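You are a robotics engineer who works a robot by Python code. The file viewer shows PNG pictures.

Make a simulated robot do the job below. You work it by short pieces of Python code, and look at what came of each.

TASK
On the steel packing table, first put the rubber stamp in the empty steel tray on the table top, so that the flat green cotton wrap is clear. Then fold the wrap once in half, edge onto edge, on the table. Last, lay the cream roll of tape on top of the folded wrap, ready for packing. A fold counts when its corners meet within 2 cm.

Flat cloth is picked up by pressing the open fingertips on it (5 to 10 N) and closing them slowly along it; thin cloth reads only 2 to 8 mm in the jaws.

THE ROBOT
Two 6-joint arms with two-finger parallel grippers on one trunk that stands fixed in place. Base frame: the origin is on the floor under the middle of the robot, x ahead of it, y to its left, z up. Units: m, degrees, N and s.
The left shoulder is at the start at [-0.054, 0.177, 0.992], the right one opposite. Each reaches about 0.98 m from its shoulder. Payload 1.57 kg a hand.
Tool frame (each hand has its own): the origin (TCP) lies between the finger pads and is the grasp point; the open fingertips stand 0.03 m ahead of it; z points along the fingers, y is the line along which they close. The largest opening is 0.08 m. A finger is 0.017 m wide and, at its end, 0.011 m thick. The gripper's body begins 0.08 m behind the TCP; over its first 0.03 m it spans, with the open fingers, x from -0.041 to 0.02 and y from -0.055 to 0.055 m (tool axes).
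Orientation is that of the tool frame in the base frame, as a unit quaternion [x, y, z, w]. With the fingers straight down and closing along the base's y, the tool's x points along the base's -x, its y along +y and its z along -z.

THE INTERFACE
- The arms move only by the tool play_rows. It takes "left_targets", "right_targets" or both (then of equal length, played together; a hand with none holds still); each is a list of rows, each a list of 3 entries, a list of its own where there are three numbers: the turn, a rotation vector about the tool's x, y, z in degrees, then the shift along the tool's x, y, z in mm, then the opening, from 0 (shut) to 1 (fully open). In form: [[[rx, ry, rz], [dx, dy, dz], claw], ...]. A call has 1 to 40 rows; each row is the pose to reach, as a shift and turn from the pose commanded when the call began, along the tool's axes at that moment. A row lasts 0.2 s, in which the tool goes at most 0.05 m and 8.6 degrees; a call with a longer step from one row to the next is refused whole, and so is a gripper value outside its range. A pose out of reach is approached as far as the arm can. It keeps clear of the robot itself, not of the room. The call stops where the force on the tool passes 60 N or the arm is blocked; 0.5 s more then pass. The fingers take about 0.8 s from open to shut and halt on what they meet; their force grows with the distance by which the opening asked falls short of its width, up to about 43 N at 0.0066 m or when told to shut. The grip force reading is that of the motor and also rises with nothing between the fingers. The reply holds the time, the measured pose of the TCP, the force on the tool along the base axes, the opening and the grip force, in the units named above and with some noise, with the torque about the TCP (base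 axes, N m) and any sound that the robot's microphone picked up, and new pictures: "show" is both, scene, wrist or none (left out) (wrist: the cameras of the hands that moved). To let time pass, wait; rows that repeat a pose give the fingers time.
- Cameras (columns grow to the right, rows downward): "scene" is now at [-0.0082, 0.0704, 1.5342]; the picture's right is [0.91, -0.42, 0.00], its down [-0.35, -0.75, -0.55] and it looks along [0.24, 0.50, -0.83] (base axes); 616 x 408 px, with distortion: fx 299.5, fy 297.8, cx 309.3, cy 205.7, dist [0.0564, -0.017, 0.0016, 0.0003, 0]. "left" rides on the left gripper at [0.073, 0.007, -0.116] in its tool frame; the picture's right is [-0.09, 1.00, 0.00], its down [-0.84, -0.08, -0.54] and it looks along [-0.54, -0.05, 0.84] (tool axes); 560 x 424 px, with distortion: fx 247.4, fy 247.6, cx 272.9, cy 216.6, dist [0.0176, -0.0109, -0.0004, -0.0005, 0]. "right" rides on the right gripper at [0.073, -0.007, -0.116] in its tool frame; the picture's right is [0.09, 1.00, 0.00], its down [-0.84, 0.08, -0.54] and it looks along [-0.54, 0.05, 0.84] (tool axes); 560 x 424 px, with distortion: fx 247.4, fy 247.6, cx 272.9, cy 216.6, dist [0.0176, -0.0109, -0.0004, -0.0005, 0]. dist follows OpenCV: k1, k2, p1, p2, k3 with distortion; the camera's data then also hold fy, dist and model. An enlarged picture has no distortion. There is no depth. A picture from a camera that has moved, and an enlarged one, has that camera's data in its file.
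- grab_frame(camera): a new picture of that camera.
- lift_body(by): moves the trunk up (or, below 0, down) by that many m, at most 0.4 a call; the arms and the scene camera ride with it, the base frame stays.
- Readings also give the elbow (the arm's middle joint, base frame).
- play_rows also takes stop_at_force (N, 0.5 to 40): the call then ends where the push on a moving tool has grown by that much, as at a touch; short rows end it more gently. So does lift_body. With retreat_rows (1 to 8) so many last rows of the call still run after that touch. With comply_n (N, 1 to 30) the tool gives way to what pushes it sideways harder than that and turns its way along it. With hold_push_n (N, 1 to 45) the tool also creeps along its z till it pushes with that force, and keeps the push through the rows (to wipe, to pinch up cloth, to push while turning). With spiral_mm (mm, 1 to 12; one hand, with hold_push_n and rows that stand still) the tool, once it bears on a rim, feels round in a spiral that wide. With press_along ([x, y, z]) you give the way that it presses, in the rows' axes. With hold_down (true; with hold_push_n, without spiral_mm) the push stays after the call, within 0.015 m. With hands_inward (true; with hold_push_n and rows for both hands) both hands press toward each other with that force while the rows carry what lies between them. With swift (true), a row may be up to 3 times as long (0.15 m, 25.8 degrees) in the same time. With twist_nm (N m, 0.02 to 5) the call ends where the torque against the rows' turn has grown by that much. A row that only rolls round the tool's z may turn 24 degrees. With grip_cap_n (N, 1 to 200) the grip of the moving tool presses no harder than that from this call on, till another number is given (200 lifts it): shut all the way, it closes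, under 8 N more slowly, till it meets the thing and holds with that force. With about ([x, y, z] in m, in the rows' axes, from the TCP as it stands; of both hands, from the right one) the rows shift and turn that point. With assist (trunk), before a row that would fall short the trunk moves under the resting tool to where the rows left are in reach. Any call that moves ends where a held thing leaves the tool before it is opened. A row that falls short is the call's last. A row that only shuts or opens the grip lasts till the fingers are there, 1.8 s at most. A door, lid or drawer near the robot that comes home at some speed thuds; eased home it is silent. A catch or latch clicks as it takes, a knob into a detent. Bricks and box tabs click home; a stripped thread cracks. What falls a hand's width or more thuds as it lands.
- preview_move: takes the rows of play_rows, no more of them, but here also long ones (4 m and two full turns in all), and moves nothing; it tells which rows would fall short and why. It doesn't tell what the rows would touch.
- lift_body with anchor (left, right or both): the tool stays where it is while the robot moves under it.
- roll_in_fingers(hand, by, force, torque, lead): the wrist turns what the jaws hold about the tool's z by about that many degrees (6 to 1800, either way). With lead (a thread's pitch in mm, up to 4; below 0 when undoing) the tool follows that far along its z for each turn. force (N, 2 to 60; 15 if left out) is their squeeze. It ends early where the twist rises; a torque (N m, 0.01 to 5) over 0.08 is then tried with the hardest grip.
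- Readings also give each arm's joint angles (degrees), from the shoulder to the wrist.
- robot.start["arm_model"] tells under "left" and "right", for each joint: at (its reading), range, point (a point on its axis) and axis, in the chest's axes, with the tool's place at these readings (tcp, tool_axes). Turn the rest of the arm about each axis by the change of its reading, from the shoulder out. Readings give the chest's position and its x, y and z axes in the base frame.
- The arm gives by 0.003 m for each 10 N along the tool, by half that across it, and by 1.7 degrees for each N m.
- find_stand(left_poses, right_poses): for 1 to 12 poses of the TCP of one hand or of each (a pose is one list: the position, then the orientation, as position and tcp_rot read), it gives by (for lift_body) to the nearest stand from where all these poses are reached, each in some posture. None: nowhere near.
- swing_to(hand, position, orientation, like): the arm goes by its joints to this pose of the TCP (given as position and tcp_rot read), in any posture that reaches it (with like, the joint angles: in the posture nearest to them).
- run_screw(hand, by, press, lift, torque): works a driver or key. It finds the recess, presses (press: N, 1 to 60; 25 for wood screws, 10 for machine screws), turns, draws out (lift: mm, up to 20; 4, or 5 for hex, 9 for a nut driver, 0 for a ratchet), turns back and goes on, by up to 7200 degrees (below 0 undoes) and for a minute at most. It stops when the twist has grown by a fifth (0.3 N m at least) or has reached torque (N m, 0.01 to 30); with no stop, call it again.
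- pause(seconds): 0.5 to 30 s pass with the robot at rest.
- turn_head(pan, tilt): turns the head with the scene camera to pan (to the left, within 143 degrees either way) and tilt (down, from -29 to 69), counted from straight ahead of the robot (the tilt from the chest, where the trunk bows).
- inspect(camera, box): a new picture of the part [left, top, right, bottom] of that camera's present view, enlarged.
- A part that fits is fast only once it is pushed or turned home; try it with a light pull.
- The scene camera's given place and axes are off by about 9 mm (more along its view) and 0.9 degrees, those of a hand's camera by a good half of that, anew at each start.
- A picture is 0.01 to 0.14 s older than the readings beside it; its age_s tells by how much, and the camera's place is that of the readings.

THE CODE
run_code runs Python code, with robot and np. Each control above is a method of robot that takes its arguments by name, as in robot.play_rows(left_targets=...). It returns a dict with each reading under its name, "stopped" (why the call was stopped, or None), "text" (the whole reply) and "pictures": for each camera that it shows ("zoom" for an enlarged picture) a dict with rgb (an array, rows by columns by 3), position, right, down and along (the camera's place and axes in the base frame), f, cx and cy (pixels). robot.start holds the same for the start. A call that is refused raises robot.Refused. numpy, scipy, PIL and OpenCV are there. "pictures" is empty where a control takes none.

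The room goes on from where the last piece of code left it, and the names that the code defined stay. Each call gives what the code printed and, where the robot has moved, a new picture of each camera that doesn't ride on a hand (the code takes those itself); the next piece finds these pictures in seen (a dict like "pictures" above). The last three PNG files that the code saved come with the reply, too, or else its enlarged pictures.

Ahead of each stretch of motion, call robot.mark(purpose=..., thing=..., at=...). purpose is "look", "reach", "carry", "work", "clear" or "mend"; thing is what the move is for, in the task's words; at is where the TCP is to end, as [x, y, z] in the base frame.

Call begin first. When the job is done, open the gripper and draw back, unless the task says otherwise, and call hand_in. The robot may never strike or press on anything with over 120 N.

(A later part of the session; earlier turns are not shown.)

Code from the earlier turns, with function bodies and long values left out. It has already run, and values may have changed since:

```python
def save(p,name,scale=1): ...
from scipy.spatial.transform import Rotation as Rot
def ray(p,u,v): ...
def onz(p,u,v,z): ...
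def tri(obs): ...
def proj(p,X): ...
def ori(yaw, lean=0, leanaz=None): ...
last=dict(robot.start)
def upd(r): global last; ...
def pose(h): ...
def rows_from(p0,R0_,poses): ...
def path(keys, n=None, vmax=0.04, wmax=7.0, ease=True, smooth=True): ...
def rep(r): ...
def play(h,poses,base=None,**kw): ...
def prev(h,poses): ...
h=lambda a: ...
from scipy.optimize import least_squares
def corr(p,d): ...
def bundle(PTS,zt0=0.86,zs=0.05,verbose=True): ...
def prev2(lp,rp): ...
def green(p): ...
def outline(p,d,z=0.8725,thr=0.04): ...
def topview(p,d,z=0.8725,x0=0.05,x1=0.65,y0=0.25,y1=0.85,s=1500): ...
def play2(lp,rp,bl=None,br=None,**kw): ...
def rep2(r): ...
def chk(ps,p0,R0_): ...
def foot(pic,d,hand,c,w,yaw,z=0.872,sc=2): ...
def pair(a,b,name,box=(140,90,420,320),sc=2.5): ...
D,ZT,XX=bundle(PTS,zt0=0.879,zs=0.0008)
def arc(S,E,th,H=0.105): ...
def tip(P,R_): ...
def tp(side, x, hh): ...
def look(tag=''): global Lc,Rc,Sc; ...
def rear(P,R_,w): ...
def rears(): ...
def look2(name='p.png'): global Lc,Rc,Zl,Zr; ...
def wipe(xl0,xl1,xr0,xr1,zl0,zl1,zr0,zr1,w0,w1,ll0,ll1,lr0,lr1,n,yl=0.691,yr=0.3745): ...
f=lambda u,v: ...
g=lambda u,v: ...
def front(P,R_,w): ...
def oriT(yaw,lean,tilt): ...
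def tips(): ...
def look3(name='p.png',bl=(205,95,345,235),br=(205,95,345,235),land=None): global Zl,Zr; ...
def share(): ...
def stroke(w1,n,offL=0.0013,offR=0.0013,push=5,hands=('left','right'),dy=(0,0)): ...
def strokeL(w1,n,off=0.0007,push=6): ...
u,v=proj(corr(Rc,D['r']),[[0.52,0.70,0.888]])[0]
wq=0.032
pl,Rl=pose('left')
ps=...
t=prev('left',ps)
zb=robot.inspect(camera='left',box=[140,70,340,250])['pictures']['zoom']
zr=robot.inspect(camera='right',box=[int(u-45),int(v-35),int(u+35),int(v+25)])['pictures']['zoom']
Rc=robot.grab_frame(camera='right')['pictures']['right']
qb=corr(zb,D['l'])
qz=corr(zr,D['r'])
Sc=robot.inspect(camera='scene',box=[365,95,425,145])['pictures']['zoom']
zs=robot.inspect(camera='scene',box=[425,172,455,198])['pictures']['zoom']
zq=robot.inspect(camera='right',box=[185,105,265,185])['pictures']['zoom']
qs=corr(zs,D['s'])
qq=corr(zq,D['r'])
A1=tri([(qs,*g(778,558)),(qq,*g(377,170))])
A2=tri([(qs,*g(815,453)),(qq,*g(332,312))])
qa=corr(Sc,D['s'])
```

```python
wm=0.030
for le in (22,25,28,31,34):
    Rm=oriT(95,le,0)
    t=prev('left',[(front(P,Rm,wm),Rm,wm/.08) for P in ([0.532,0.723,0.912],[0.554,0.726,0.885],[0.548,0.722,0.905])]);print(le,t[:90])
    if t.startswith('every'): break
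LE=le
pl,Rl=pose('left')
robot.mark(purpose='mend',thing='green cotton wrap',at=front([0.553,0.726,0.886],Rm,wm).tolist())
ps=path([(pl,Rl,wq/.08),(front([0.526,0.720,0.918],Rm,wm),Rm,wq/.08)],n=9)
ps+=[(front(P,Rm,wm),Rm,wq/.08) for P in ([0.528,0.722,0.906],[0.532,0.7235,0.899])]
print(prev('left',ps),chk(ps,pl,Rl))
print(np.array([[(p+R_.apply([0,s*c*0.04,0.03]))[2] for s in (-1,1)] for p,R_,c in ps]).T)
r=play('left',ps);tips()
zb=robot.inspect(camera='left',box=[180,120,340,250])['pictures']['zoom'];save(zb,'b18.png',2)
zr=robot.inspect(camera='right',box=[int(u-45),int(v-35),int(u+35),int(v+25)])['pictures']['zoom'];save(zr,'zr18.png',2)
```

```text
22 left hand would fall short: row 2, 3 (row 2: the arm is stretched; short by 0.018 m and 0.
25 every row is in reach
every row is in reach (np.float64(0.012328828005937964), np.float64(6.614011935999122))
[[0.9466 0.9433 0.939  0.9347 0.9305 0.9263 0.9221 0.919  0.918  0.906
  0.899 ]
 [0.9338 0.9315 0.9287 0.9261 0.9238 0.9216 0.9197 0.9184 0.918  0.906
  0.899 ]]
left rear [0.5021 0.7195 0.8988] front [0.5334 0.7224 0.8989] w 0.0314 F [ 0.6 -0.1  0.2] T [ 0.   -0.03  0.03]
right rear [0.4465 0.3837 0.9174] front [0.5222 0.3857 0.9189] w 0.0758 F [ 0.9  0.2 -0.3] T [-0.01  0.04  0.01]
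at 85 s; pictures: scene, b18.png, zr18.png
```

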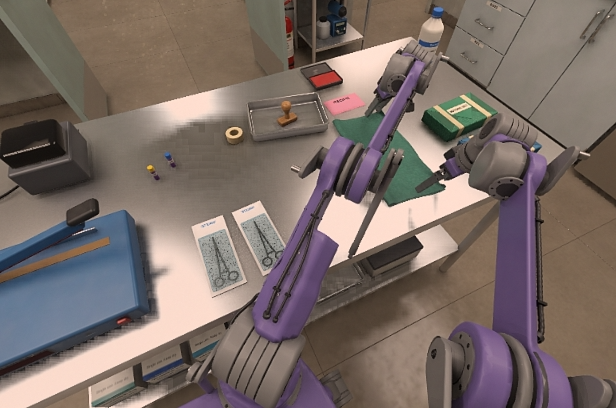

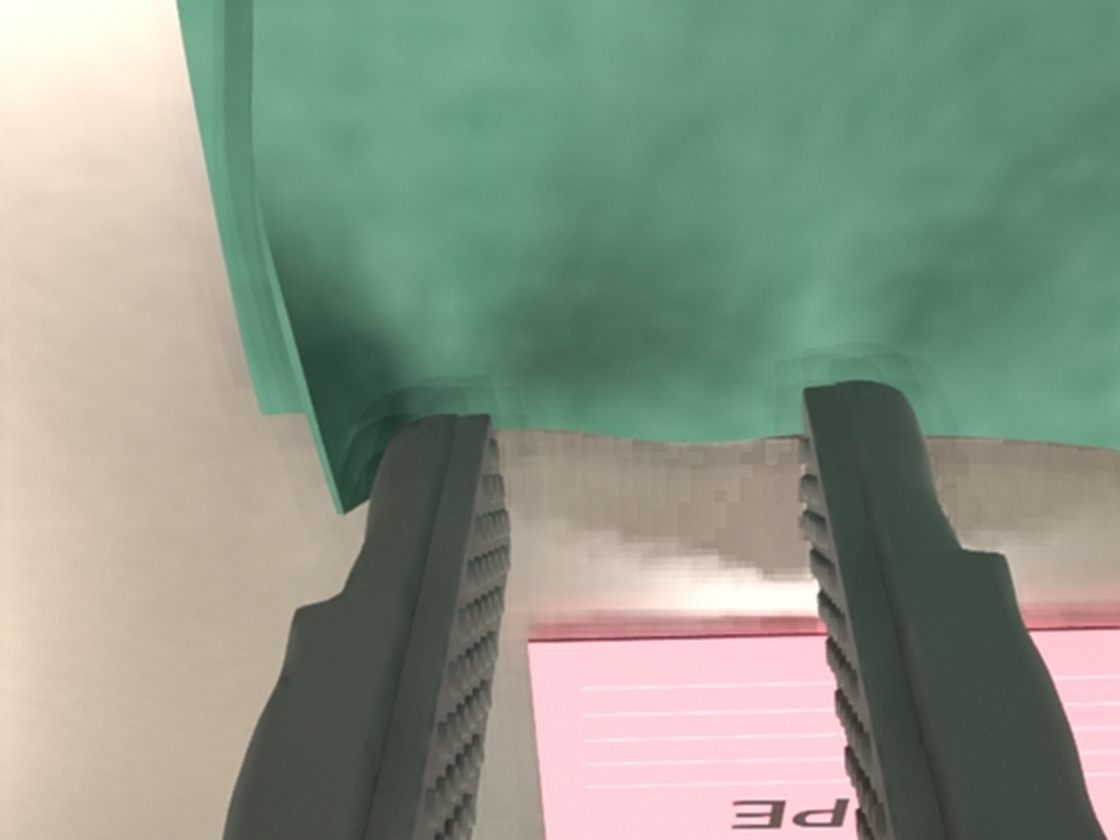

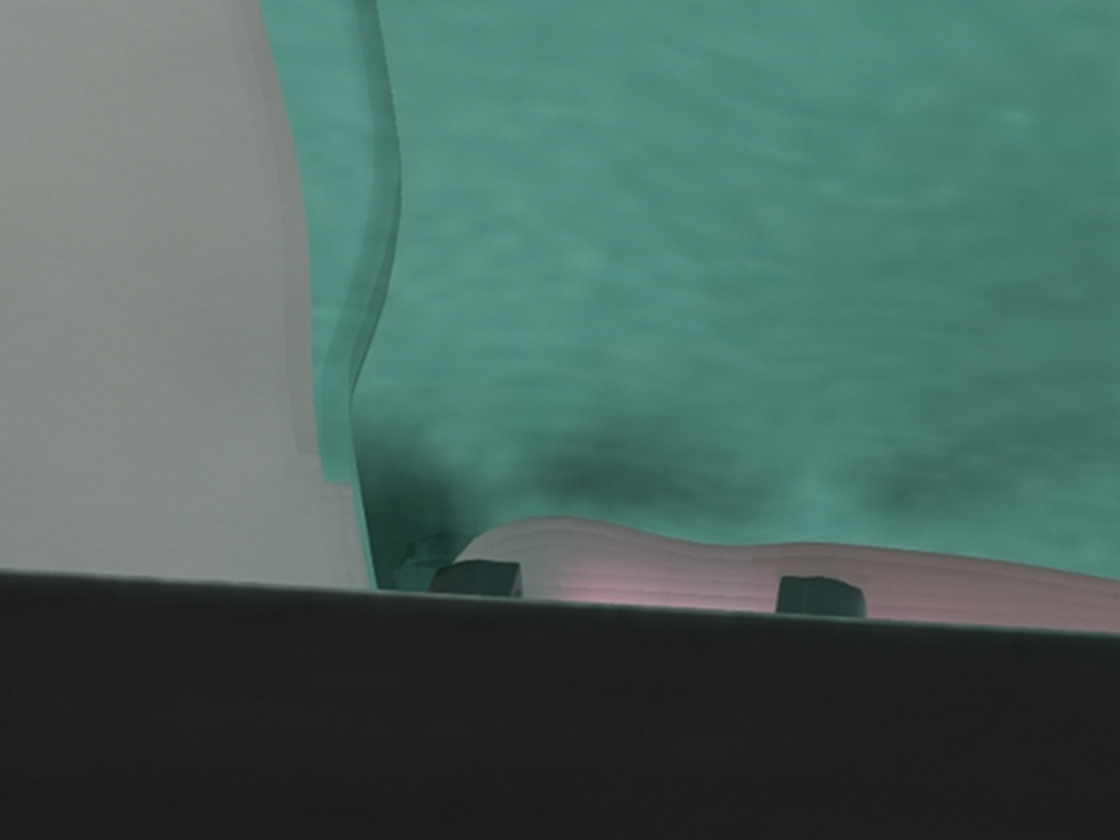

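```python
qb2=corr(zb,D['l']);print('tip',tri([(qb,*g(712,448)),(qb2,*g(343,514))]),'B',onz(qb2,*g(261,414),0.8812),'side',onz(qb2,*g(803,435),0.884),onz(qb2,*g(550,430),0.884))
ps=[(front(P,Rm,wq),Rm,wq/.08) for P in ([0.538,0.723,0.897],[0.544,0.7235,0.895],[0.549,0.724,0.892],[0.552,0.724,0.889],[0.5525,0.724,0.888])]
r=play('left',ps)
r=upd(robot.play_rows(left_targets=[[[0,0,0],[0,0,0],wq/.08]]*6,hold_push_n=7));tips()
def shareL():
    p,R_=pose('left');F=np.array(last['left_contact_force']);Tq=np.array(last['left_torque']);T2=Tq-np.cross(R_.apply([0,0,0.03]),F);print('cop dx',-T2[1]/max(F[2],.5)*1000,'Fz',F[2])
shareL()
zb=robot.inspect(camera='left',box=[190,120,350,250])['pictures']['zoom'];save(zb,'b19.png',2)
zr=robot.inspect(camera='right',box=[int(u-45),int(v-35),int(u+35),int(v+25)])['pictures']['zoom'];save(zr,'zr19.png',2)
```

```text
tip (array([0.5509, 0.7248, 0.8963]), [0.001, 0.001]) B [0.5604 0.726  0.8812] side [0.4981 0.7285 0.884 ] [0.5274 0.7266 0.884 ]
left rear [0.5205 0.7228 0.8864] front [0.5518 0.7254 0.8865] w 0.0314 F [ 0.9 -0.2  6.6] T [ 0.   -0.06 -0.05]
right rear [0.4462 0.3835 0.9177] front [0.522  0.3853 0.9191] w 0.0758 F [-0.1 -0.3  0.6] T [ 0.02 -0.02 -0.05]
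cop dx 6.303119590147606 Fz 6.6
at 88 s; pictures: scene, b19.png, zr19.png
```

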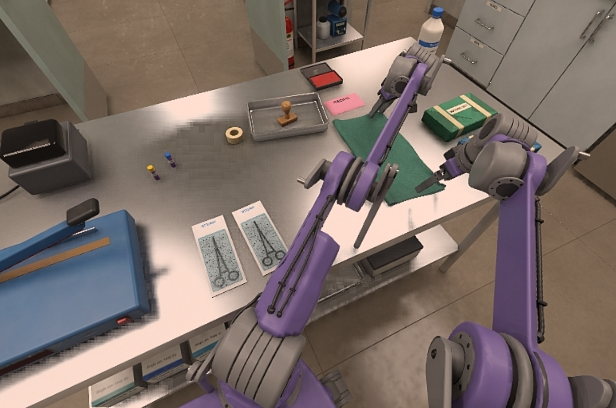

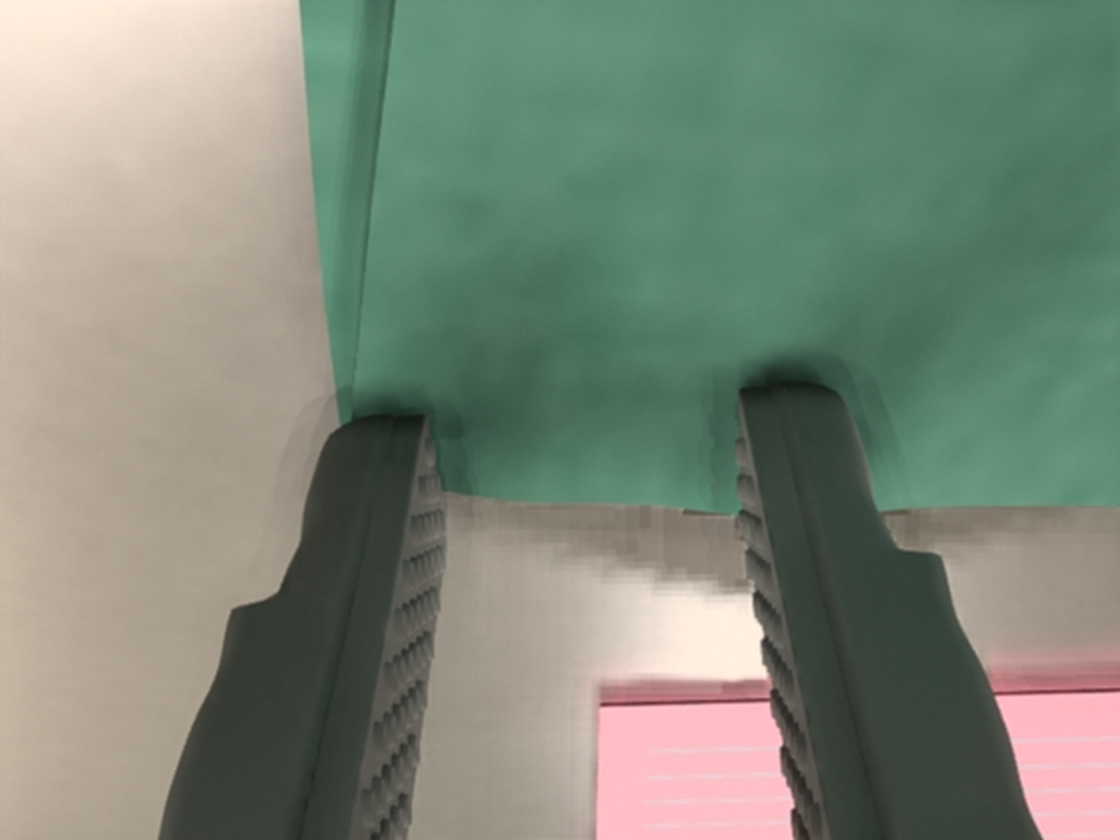

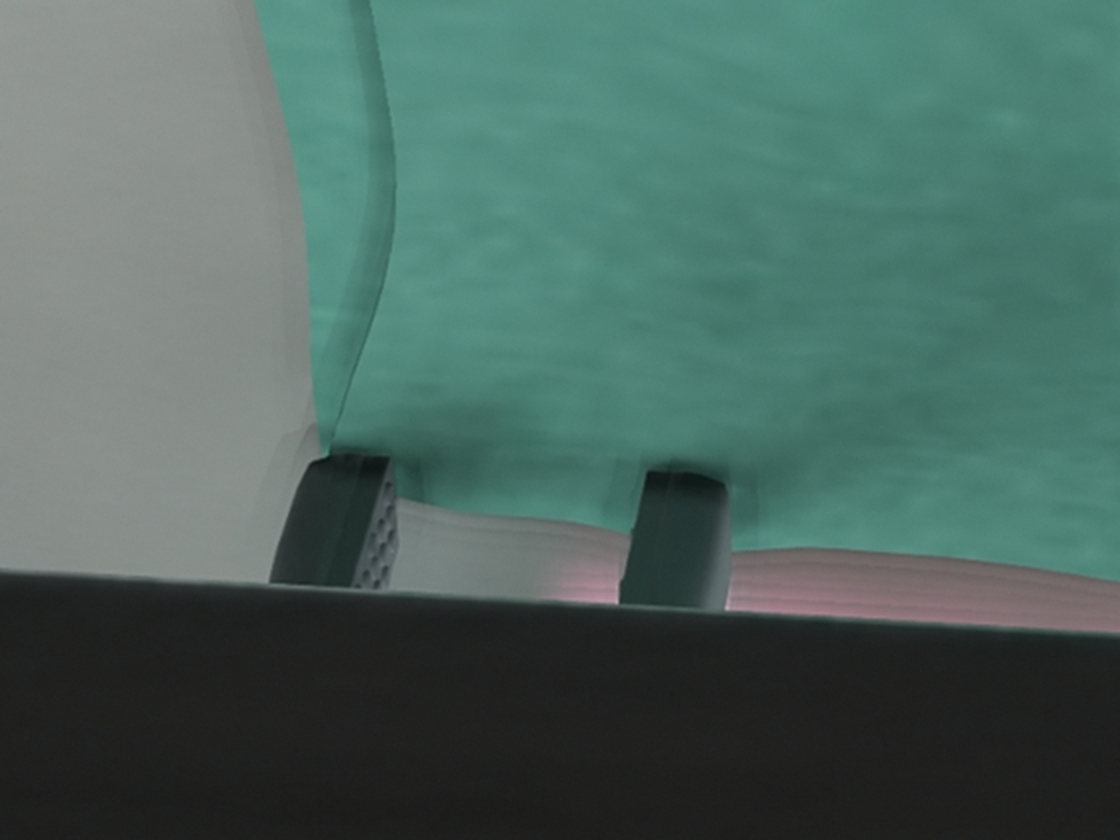

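```python
pl,Rl=pose('left');F0=pl+Rl.apply([0,-last['left_gripper_width']/2,0.03]);w2=0.024
robot.mark(purpose='mend',thing='green cotton wrap',at=front(F0+[-0.003,0,0],Rl,0.018).tolist())
ps=[(front(F0+[0,0,0.0055],Rl,0.0314),Rl,wq/.08),(front(F0+[0.002,0,0.0055],Rl,0.028),Rl,0.027/.08),(front(F0+[0.0035,0,0.0055],Rl,w2),Rl,w2/.08),(front(F0+[0.0035,0,0.005],Rl,w2),Rl,w2/.08),(front(F0+[0.0035,0,0.0025],Rl,w2),Rl,w2/.08)]
r=play('left',ps);tips()
r=upd(robot.play_rows(left_targets=[[[0,0,0],[0,0,0],w2/.08]]*5,hold_push_n=7));tips();shareL()
zb=robot.inspect(camera='left',box=[190,120,350,250])['pictures']['zoom'];save(zb,'b20.png',2)
```

```text
left rear [0.527  0.7228 0.8866] front [0.5492 0.7246 0.8866] w 0.0223 F [-0.2  0.3 -0.7] T [-0.03 -0.02  0.02]
right rear [0.4464 0.3836 0.9176] front [0.5222 0.3856 0.9189] w 0.0758 F [ 0.3  0.  -0.5] T [0.01 0.02 0.05]
left rear [0.5261 0.7245 0.8859] front [0.5484 0.7263 0.8861] w 0.0223 F [ 0.6 -0.1  7. ] T [ 0.05 -0.1  -0.02]
right rear [0.4461 0.3835 0.9176] front [0.5219 0.3854 0.919 ] w 0.0758 F [ 0.7 -0.1  0.4] T [-0.04  0.01  0.01]
cop dx 12.810221205950196 Fz 7.0
at 90 s; pictures: scene, b20.png
```

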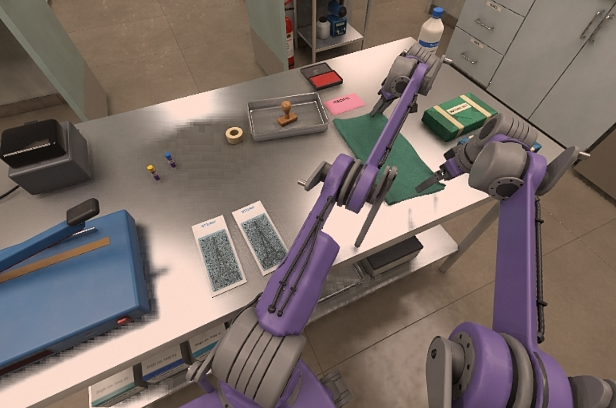

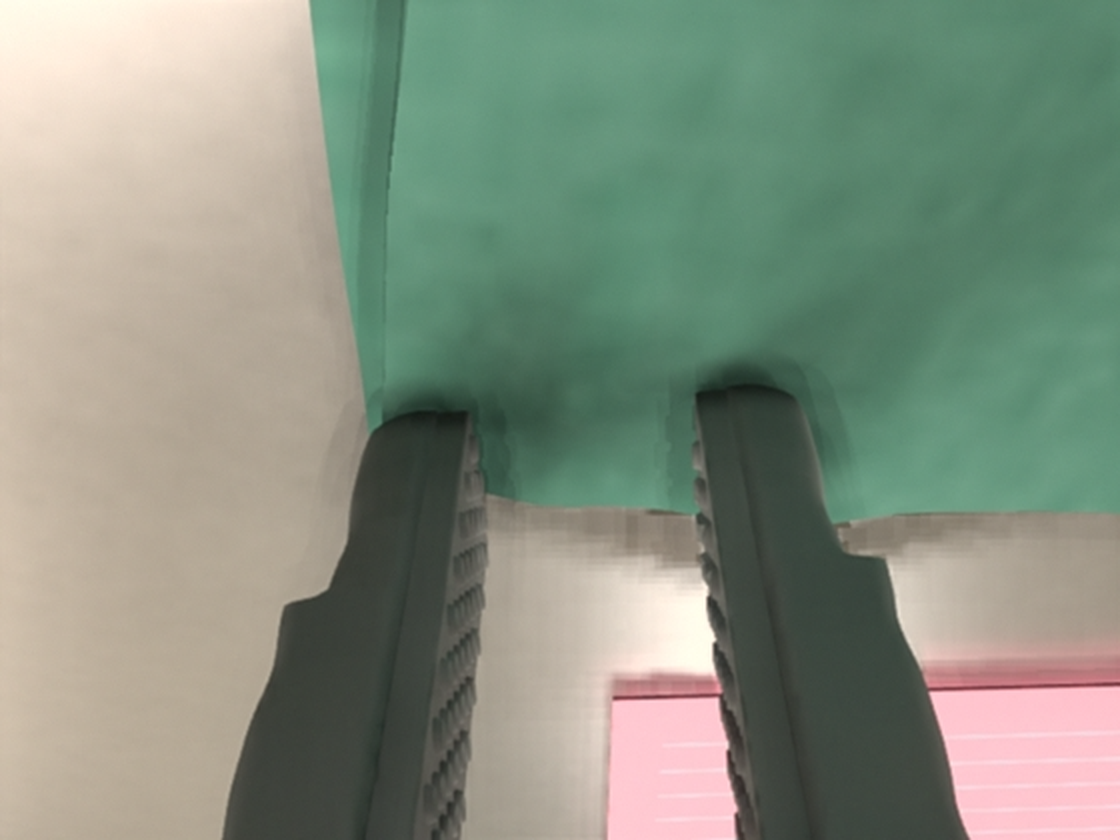

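```python
rows=[[[0,0,0],[0,0,0],x/80] for x in (19,15.5,15.5,15.5)]
r=upd(robot.play_rows(left_targets=rows,hold_push_n=7));tips();shareL()
zb=robot.inspect(camera='left',box=[215,140,335,240])['pictures']['zoom'];save(zb,'b21.png',2)
zr=robot.inspect(camera='right',box=[int(u-45),int(v-35),int(u+35),int(v+25)])['pictures']['zoom'];save(zr,'zr21.png',2)
```

```text
left rear [0.5304 0.7245 0.8853] front [0.5452 0.7256 0.8853] w 0.0148 F [ 0.9 -0.8  6.8] T [ 0.01 -0.03 -0.03]
right rear [0.4461 0.3835 0.9177] front [0.5219 0.3854 0.9191] w 0.0758 F [-0.5 -0.6  0.2] T [ 0.    0.01 -0.02]
cop dx 1.722409600785281 Fz 6.8
at 92 s; pictures: scene, b21.png, zr21.png
```

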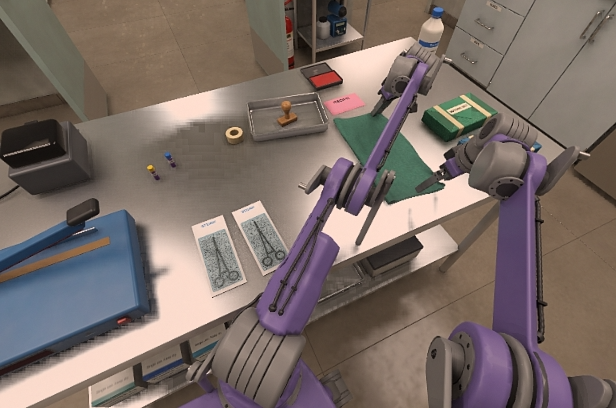

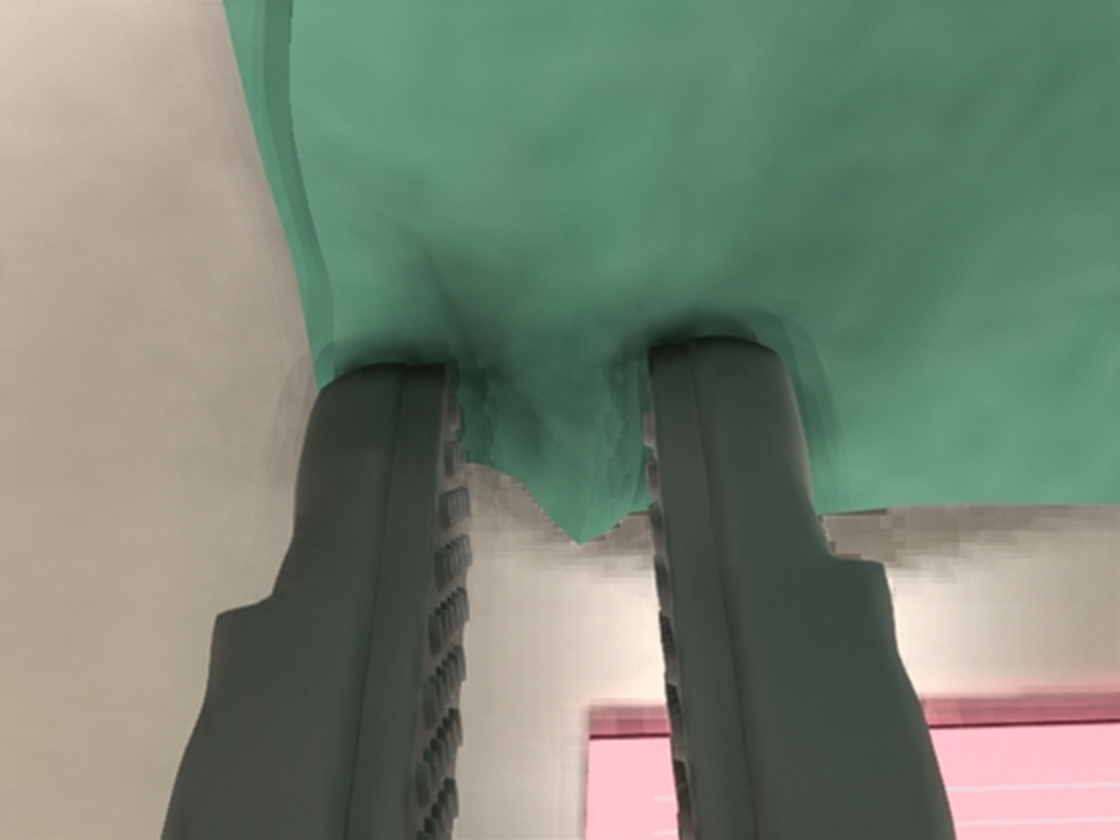

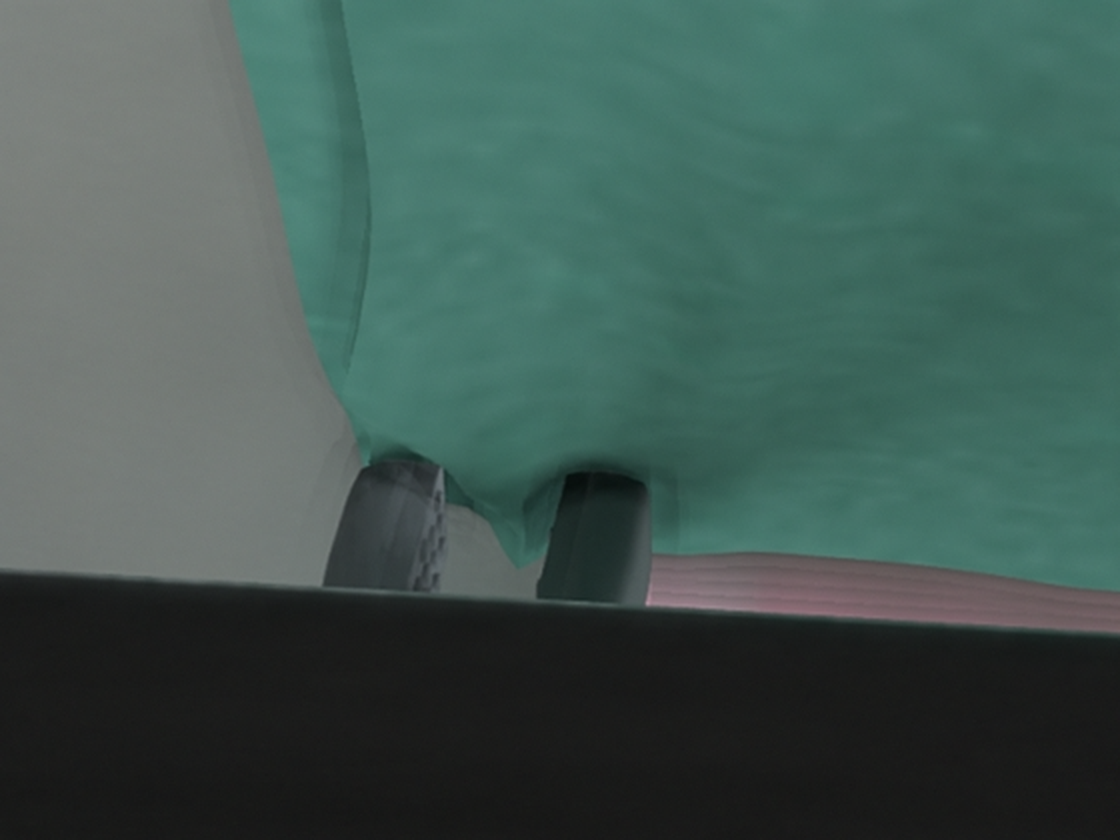

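```python
pl,Rl=pose('left');c=15.5/80
robot.mark(purpose='clear',thing='green cotton wrap',at=(pl+[-0.02,-0.015,0.05]).tolist())
ps=[(pl+d,Rl,cc) for d,cc in (([0,-0.001,0.006],c),([-0.001,-0.003,0.018],c),([-0.006,-0.008,0.033],c+0.1),([-0.014,-0.013,0.045],c+0.25),([-0.02,-0.015,0.05],c+0.4))]
print(prev('left',ps))
r=play('left',ps);tips()
zb=robot.inspect(camera='left',box=[190,110,330,220])['pictures']['zoom'];save(zb,'b22.png',2)
zr=robot.inspect(camera='right',box=[int(u-45),int(v-35),int(u+35),int(v+25)])['pictures']['zoom'];save(zr,'zr22.png',2)
Sc=robot.inspect(camera='scene',box=[330,100,470,230])['pictures']['zoom'];save(Sc,'a22.png',2)
```

```text
every row is in reach
left rear [0.4929 0.7082 0.9328] front [0.5402 0.7119 0.9327] w 0.0475 F [-0.4  0.6 -0.3] T [-0.05  0.02  0.01]
right rear [0.4474 0.3842 0.9164] front [0.5232 0.3862 0.9177] w 0.0758 F [0.4 0.5 0.1] T [-0.03 -0.03  0.01]
at 93 s; pictures: scene, b22.png, zr22.png, a22.png
```

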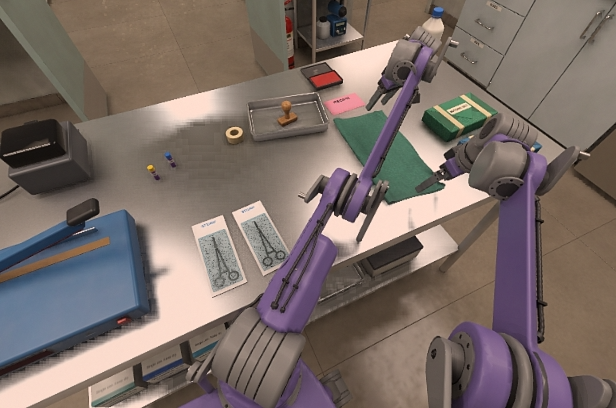

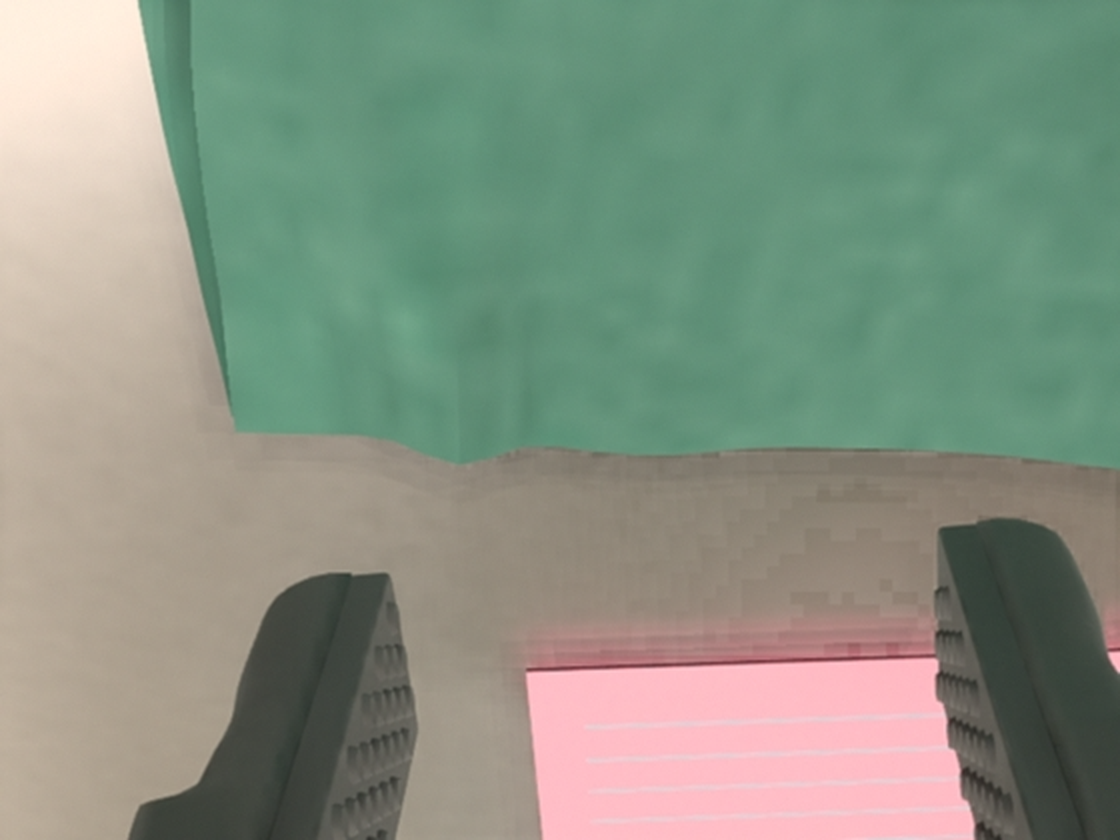

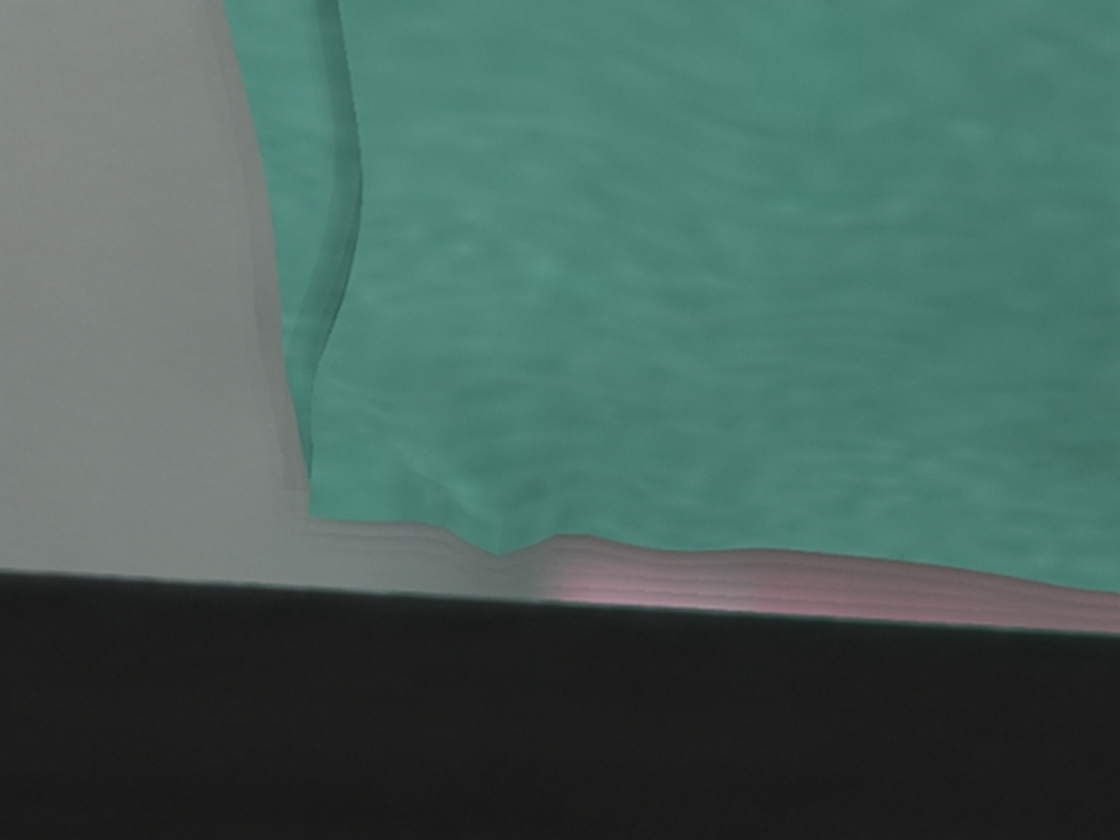

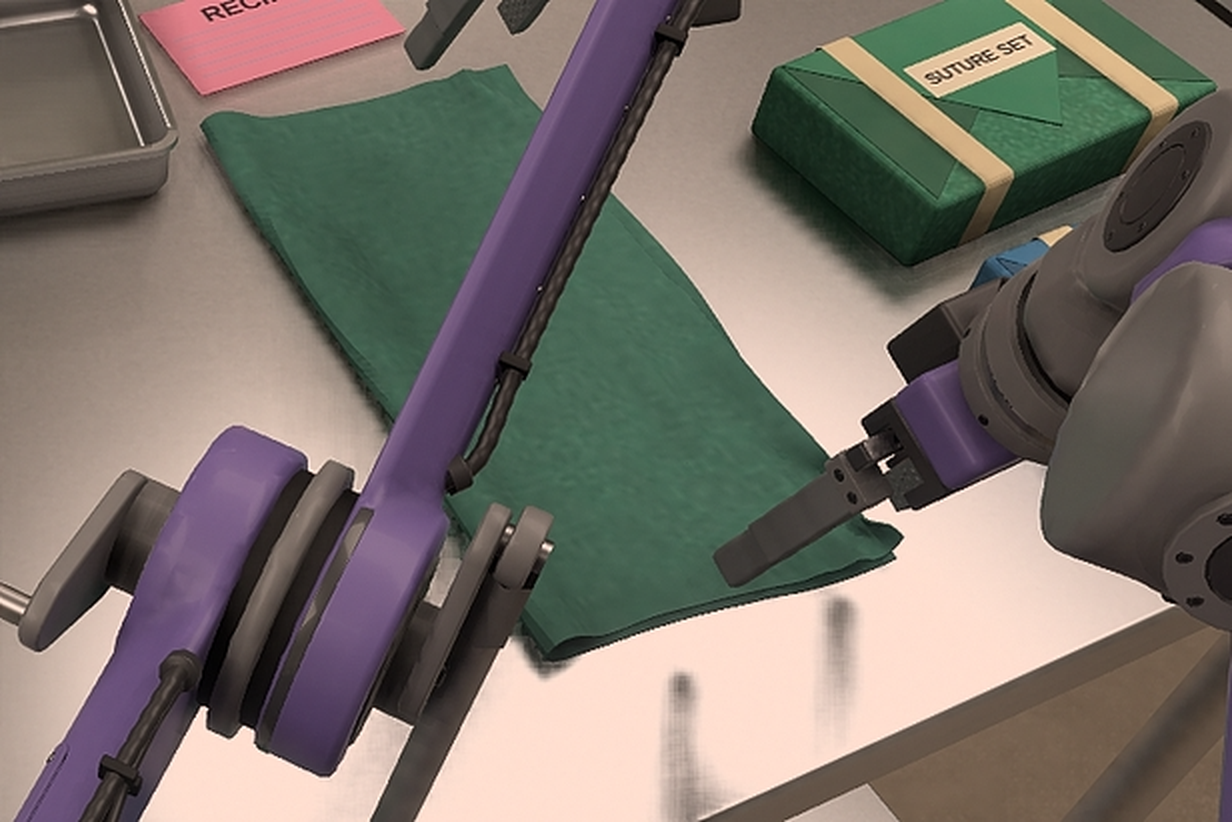

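```python
pl,Rl=pose('left');pr,Rr=pose('right');cl=last['left_gripper_width']/.08
Rt=ori(140)
robot.mark(purpose='reach',thing='cream roll of tape',at=[0.08,0.818,0.913])
lk=[(pl,Rl,cl),([0.44,0.70,1.015],ori(103,15,95),0.75),([0.25,0.745,1.035],ori(122,4,95),0.9),([0.11,0.805,1.015],ori(137),0.92),([0.08,0.818,0.975],Rt,0.92)]
rk=[(pr,Rr,.945),(pr+[-0.012,-0.03,0.05],ori(88,16,92),.96),([0.42,0.18,1.07],ori(55),1)]
lp=path(lk,n=16);rp=path(rk,n=12);rp+=[rp[-1]]*4
t=prev2(lp,rp);print(t,chk(lp,pl,Rl),chk(rp,pr,Rr))
if t.startswith('every'):
    r=play2(lp,rp);rep2(r)
    Lc=robot.grab_frame(camera='left')['pictures']['left'];save(Lc,'l23.png',2)
    Sc=robot.inspect(camera='scene',box=[320,95,470,225])['pictures']['zoom'];save(Sc,'a23.png',2)
    zb=robot.inspect(camera='left',box=[195,100,355,240])['pictures']['zoom'];save(zb,'b23.png',2)
```

```text
left hand would fall short: row 10, 11, 12, 13, 14, 15, 16 (row 10: joint 2 at its end (1 is at the shoulder); short by 0.013 m and 1.0 degrees; another posture of the arm reaches the last pose; with assist the robot looks for a place from which the rows are in reach) (np.float64(0.03799789235413794), np.float64(4.852705632973281)) (np.float64(0.02619603810754968), np.float64(4.699498174045561))
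at 93 s; pictures: scene
```

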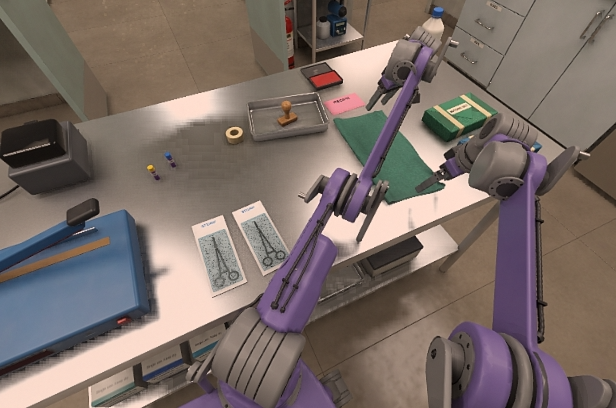

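```python
print(last['left_joint angles'],last['left_elbow'],last['chest position'],last['right_joint angles'],last['right_elbow'])
for nm,ks in (('pull in',[([0.40,0.62,1.02],ori(100,10,95),.9),([0.2,0.70,1.03],ori(120),.9),([0.08,0.818,0.975],Rt,.9)]),
              ('direct',[([0.08,0.818,0.975],Rt,.9)]),
              ('lean',[([0.44,0.70,1.0],ori(103,22,60),.9),([0.25,0.745,1.02],ori(122,10,70),.9),([0.08,0.818,0.975],Rt,.9)])):
    print(nm,prev('left',ks),'\n')
```

```text
[38.0, 78.5, 0.0, 55.7, -16.8, 70.6, 61.1] [0.2212, 0.3836, 1.0245] [-0.0848, 0.0003, 0.9966] [-42.9, 54.7, 0.0, 83.6, 10.1, 69.9, -52.1] [0.1765, 0.0133, 1.1594]
pull in left hand would fall short: row 1, 2, 3 (row 1: joint 2 at its end (1 is at the shoulder); short by 0.087 m and 9.0 degrees; another posture of the arm reaches the last pose; with assist the robot looks for a place from which the rows are in reach) 

direct left hand would fall short: row 1 (row 1: joint 2 at its end (1 is at the shoulder); short by 0.398 m and 45.0 degrees; another posture of the arm reaches the last pose; with assist the robot looks for a place from which the rows are in reach) 

lean left hand would fall short: row 1, 2, 3 (row 1: joint 2 at its end (1 is at the shoulder); short by 0.054 m and 11.0 degrees; another posture of the arm reaches the last pose; with assist the robot looks for a place from which the rows are in reach)
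at 93 s; pictures: scene
```

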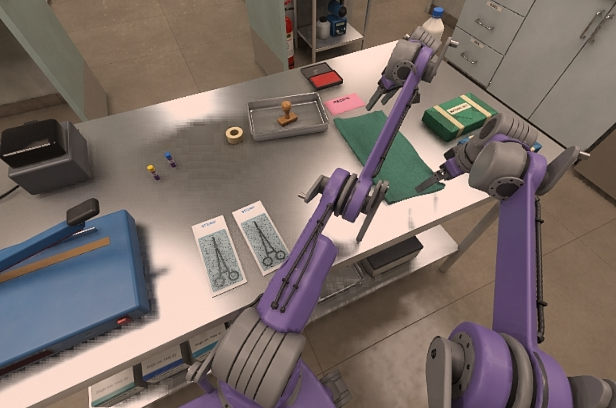

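```python
M=robot.start['arm_model']['left'];at=np.array(M['at']);pt=np.array(M['point']);ax=np.array(M['axis'])
CA=np.array(last['chest axes']).T;CP=np.array(last['chest position'])
def fk(q):
    q=np.array(q,float);d=q-at
    p=np.array(M['tcp']);Rk=Rot.from_matrix(np.array(M['tool_axes']).T)
    for j in (6,5,4):
        R_=Rot.from_rotvec(ax[j]*np.radians(d[j]));p=pt[j]+R_.apply(p-pt[j]);Rk=R_*Rk
    a=np.radians(at[0]);e=np.array([np.cos(a),np.sin(a),0]);z=np.array([0,0,1.])
    f=lambda q:0.3432*(np.sin(np.radians(q[1]))*e+np.cos(np.radians(q[1]))*z)+0.3168*(np.sin(np.radians(q[3]))*e+np.cos(np.radians(q[3]))*z)
    p=p+f(q)-f(at)
    R_=Rot.from_rotvec(z*np.radians(d[0]));p=pt[0]+R_.apply(p-pt[0]);Rk=R_*Rk
    return CP+CA@p,Rot.from_matrix(CA)*Rk
print(fk(last['left_joint angles'])[0],last['left_position'])
def ik(P,R_,q0):
    idx=[0,1,3,4,5,6]
    def res(x):
        q=np.zeros(7);q[idx]=x;p,Rk=fk(q);return np.r_[(p-P)*1000,np.degrees((Rk.inv()*R_).as_rotvec())*3]
    s=least_squares(res,np.array(q0,float)[idx]);q=np.zeros(7);q[idx]=s.x;return q,s.cost
PH=np.array([0.083,0.815,1.02])
qT,c=ik(PH,Rt,[78,38,0,92,8,88,62]);print(qT,c)
P1=np.array([0.47,0.69,1.015]);R1=ori(100,18,95)
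q1,c=ik(P1,R1,last['left_joint angles']);print(q1,c)
for qa in (np.array(last['left_joint angles']),q1):
    print(np.array([(lambda p,R_:p+R_.apply([0,0,0.03]))(*fk(qa+(qT-qa)*k)) for k in np.linspace(0,1,11)]))
```

```text
[0.5166 0.6989 0.9595] [0.5176, 0.6975, 0.96]
[80.9419 41.9748  0.     88.2726  8.0368 88.7246 58.9615] 1.6045839868772379e-26
[42.0952 74.7551  0.     47.405  -9.3738 73.3557 60.5577] 4.956904392419687e-26
[[0.5156 0.7115 0.9323]
 [0.4786 0.7442 0.9385]
 [0.4385 0.7725 0.9449]
 [0.3961 0.7959 0.9514]
 [0.3517 0.8142 0.9578]
 [0.3062 0.8274 0.9641]
 [0.2601 0.8352 0.9701]
 [0.2141 0.8378 0.9758]
 [0.1689 0.8351 0.9811]
 [0.125  0.8275 0.9859]
 [0.083  0.815  0.99  ]]
[[0.4692 0.6992 0.9865]
 [0.4395 0.7302 0.9894]
 [0.4064 0.7577 0.9919]
 [0.3705 0.7812 0.9938]
 [0.3321 0.8005 0.9951]
 [0.2918 0.8151 0.9959]
 [0.2502 0.825  0.9961]
 [0.2079 0.8299 0.9956]
 [0.1655 0.8299 0.9944]
 [0.1237 0.8249 0.9926]
 [0.083  0.815  0.99  ]]
at 93 s; pictures: none, as the robot has not moved
```

```python
pl,Rl=pose('left');pr,Rr=pose('right');cl=last['left_gripper_width']/.08
robot.mark(purpose='clear',thing='green cotton wrap',at=[0.42,0.18,1.07])
lp=path([(pl,Rl,cl),([0.47,0.69,1.022],R1,0.92)],n=9);rp=path(rk,n=9)
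t=prev2(lp,rp);print(t,chk(lp,pl,Rl),chk(rp,pr,Rr))
if t.startswith('every'):
    r=play2(lp,rp);rep2(r)
    robot.mark(purpose='reach',thing='cream roll of tape',at=[0.08,0.818,0.913])
    PH=np.array([0.083,0.815,1.025])
    r=upd(robot.swing_to(hand='left',position=PH.tolist(),orientation=Rt.as_quat().tolist(),like=[float(x) for x in qT]));rep2(r)
    Lc=robot.grab_frame(camera='left')['pictures']['left'];save(Lc,'l23.png',2)
    Sc=robot.inspect(camera='scene',box=[320,95,470,225])['pictures']['zoom'];save(Sc,'a23.png',2)
    zb=robot.inspect(camera='left',box=[205,90,345,230])['pictures']['zoom'];save(zb,'b23.png',2)
```

```text
every row is in reach (np.float64(0.011217706484638977), np.float64(1.2559886633952968)) (np.float64(0.03658829913455523), np.float64(6.713568820065082))
stopped None t 95.7 chest [-0.0843, 0.0003, 0.9967]
left [0.469, 0.6913, 1.0214] [0.757, -0.635, -0.11, -0.111] [0.7, -0.7, -0.1] [-0.01, -0.03, 0.0] 0.0769 0.0 [42.3, 73.3, 0.0, 47.8, -9.3, 73.2, 60.3]
right [0.419, 0.1804, 1.0689] [-0.461, 0.887, -0.001, 0.002] [0.5, -0.3, 0.2] [-0.01, 0.02, -0.01] 0.0791 0.1 [-39.8, 24.5, 0.0, 81.2, -5.3, 83.6, -14.9]
stopped None t 98.3 chest [-0.0867, -0.0004, 0.994]
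left [0.0831, 0.8161, 1.026] [0.941, -0.34, 0.001, 0.001] [0.3, -0.6, 1.0] [-0.02, 0.02, -0.03] 0.0734 0.1 [81.1, 84.8, 0.0, 40.3, 8.2, 88.8, 59.0]
right [0.4187, 0.1802, 1.0691] [-0.461, 0.887, -0.001, 0.002] [-1.0, 0.1, -0.2] [-0.03, 0.01, 0.0] 0.0791 0.0 [-39.8, 24.5, 0.0, 80.5, -5.4, 83.5, -14.9]
at 98 s; pictures: scene, l23.png, a23.png, b23.png
```

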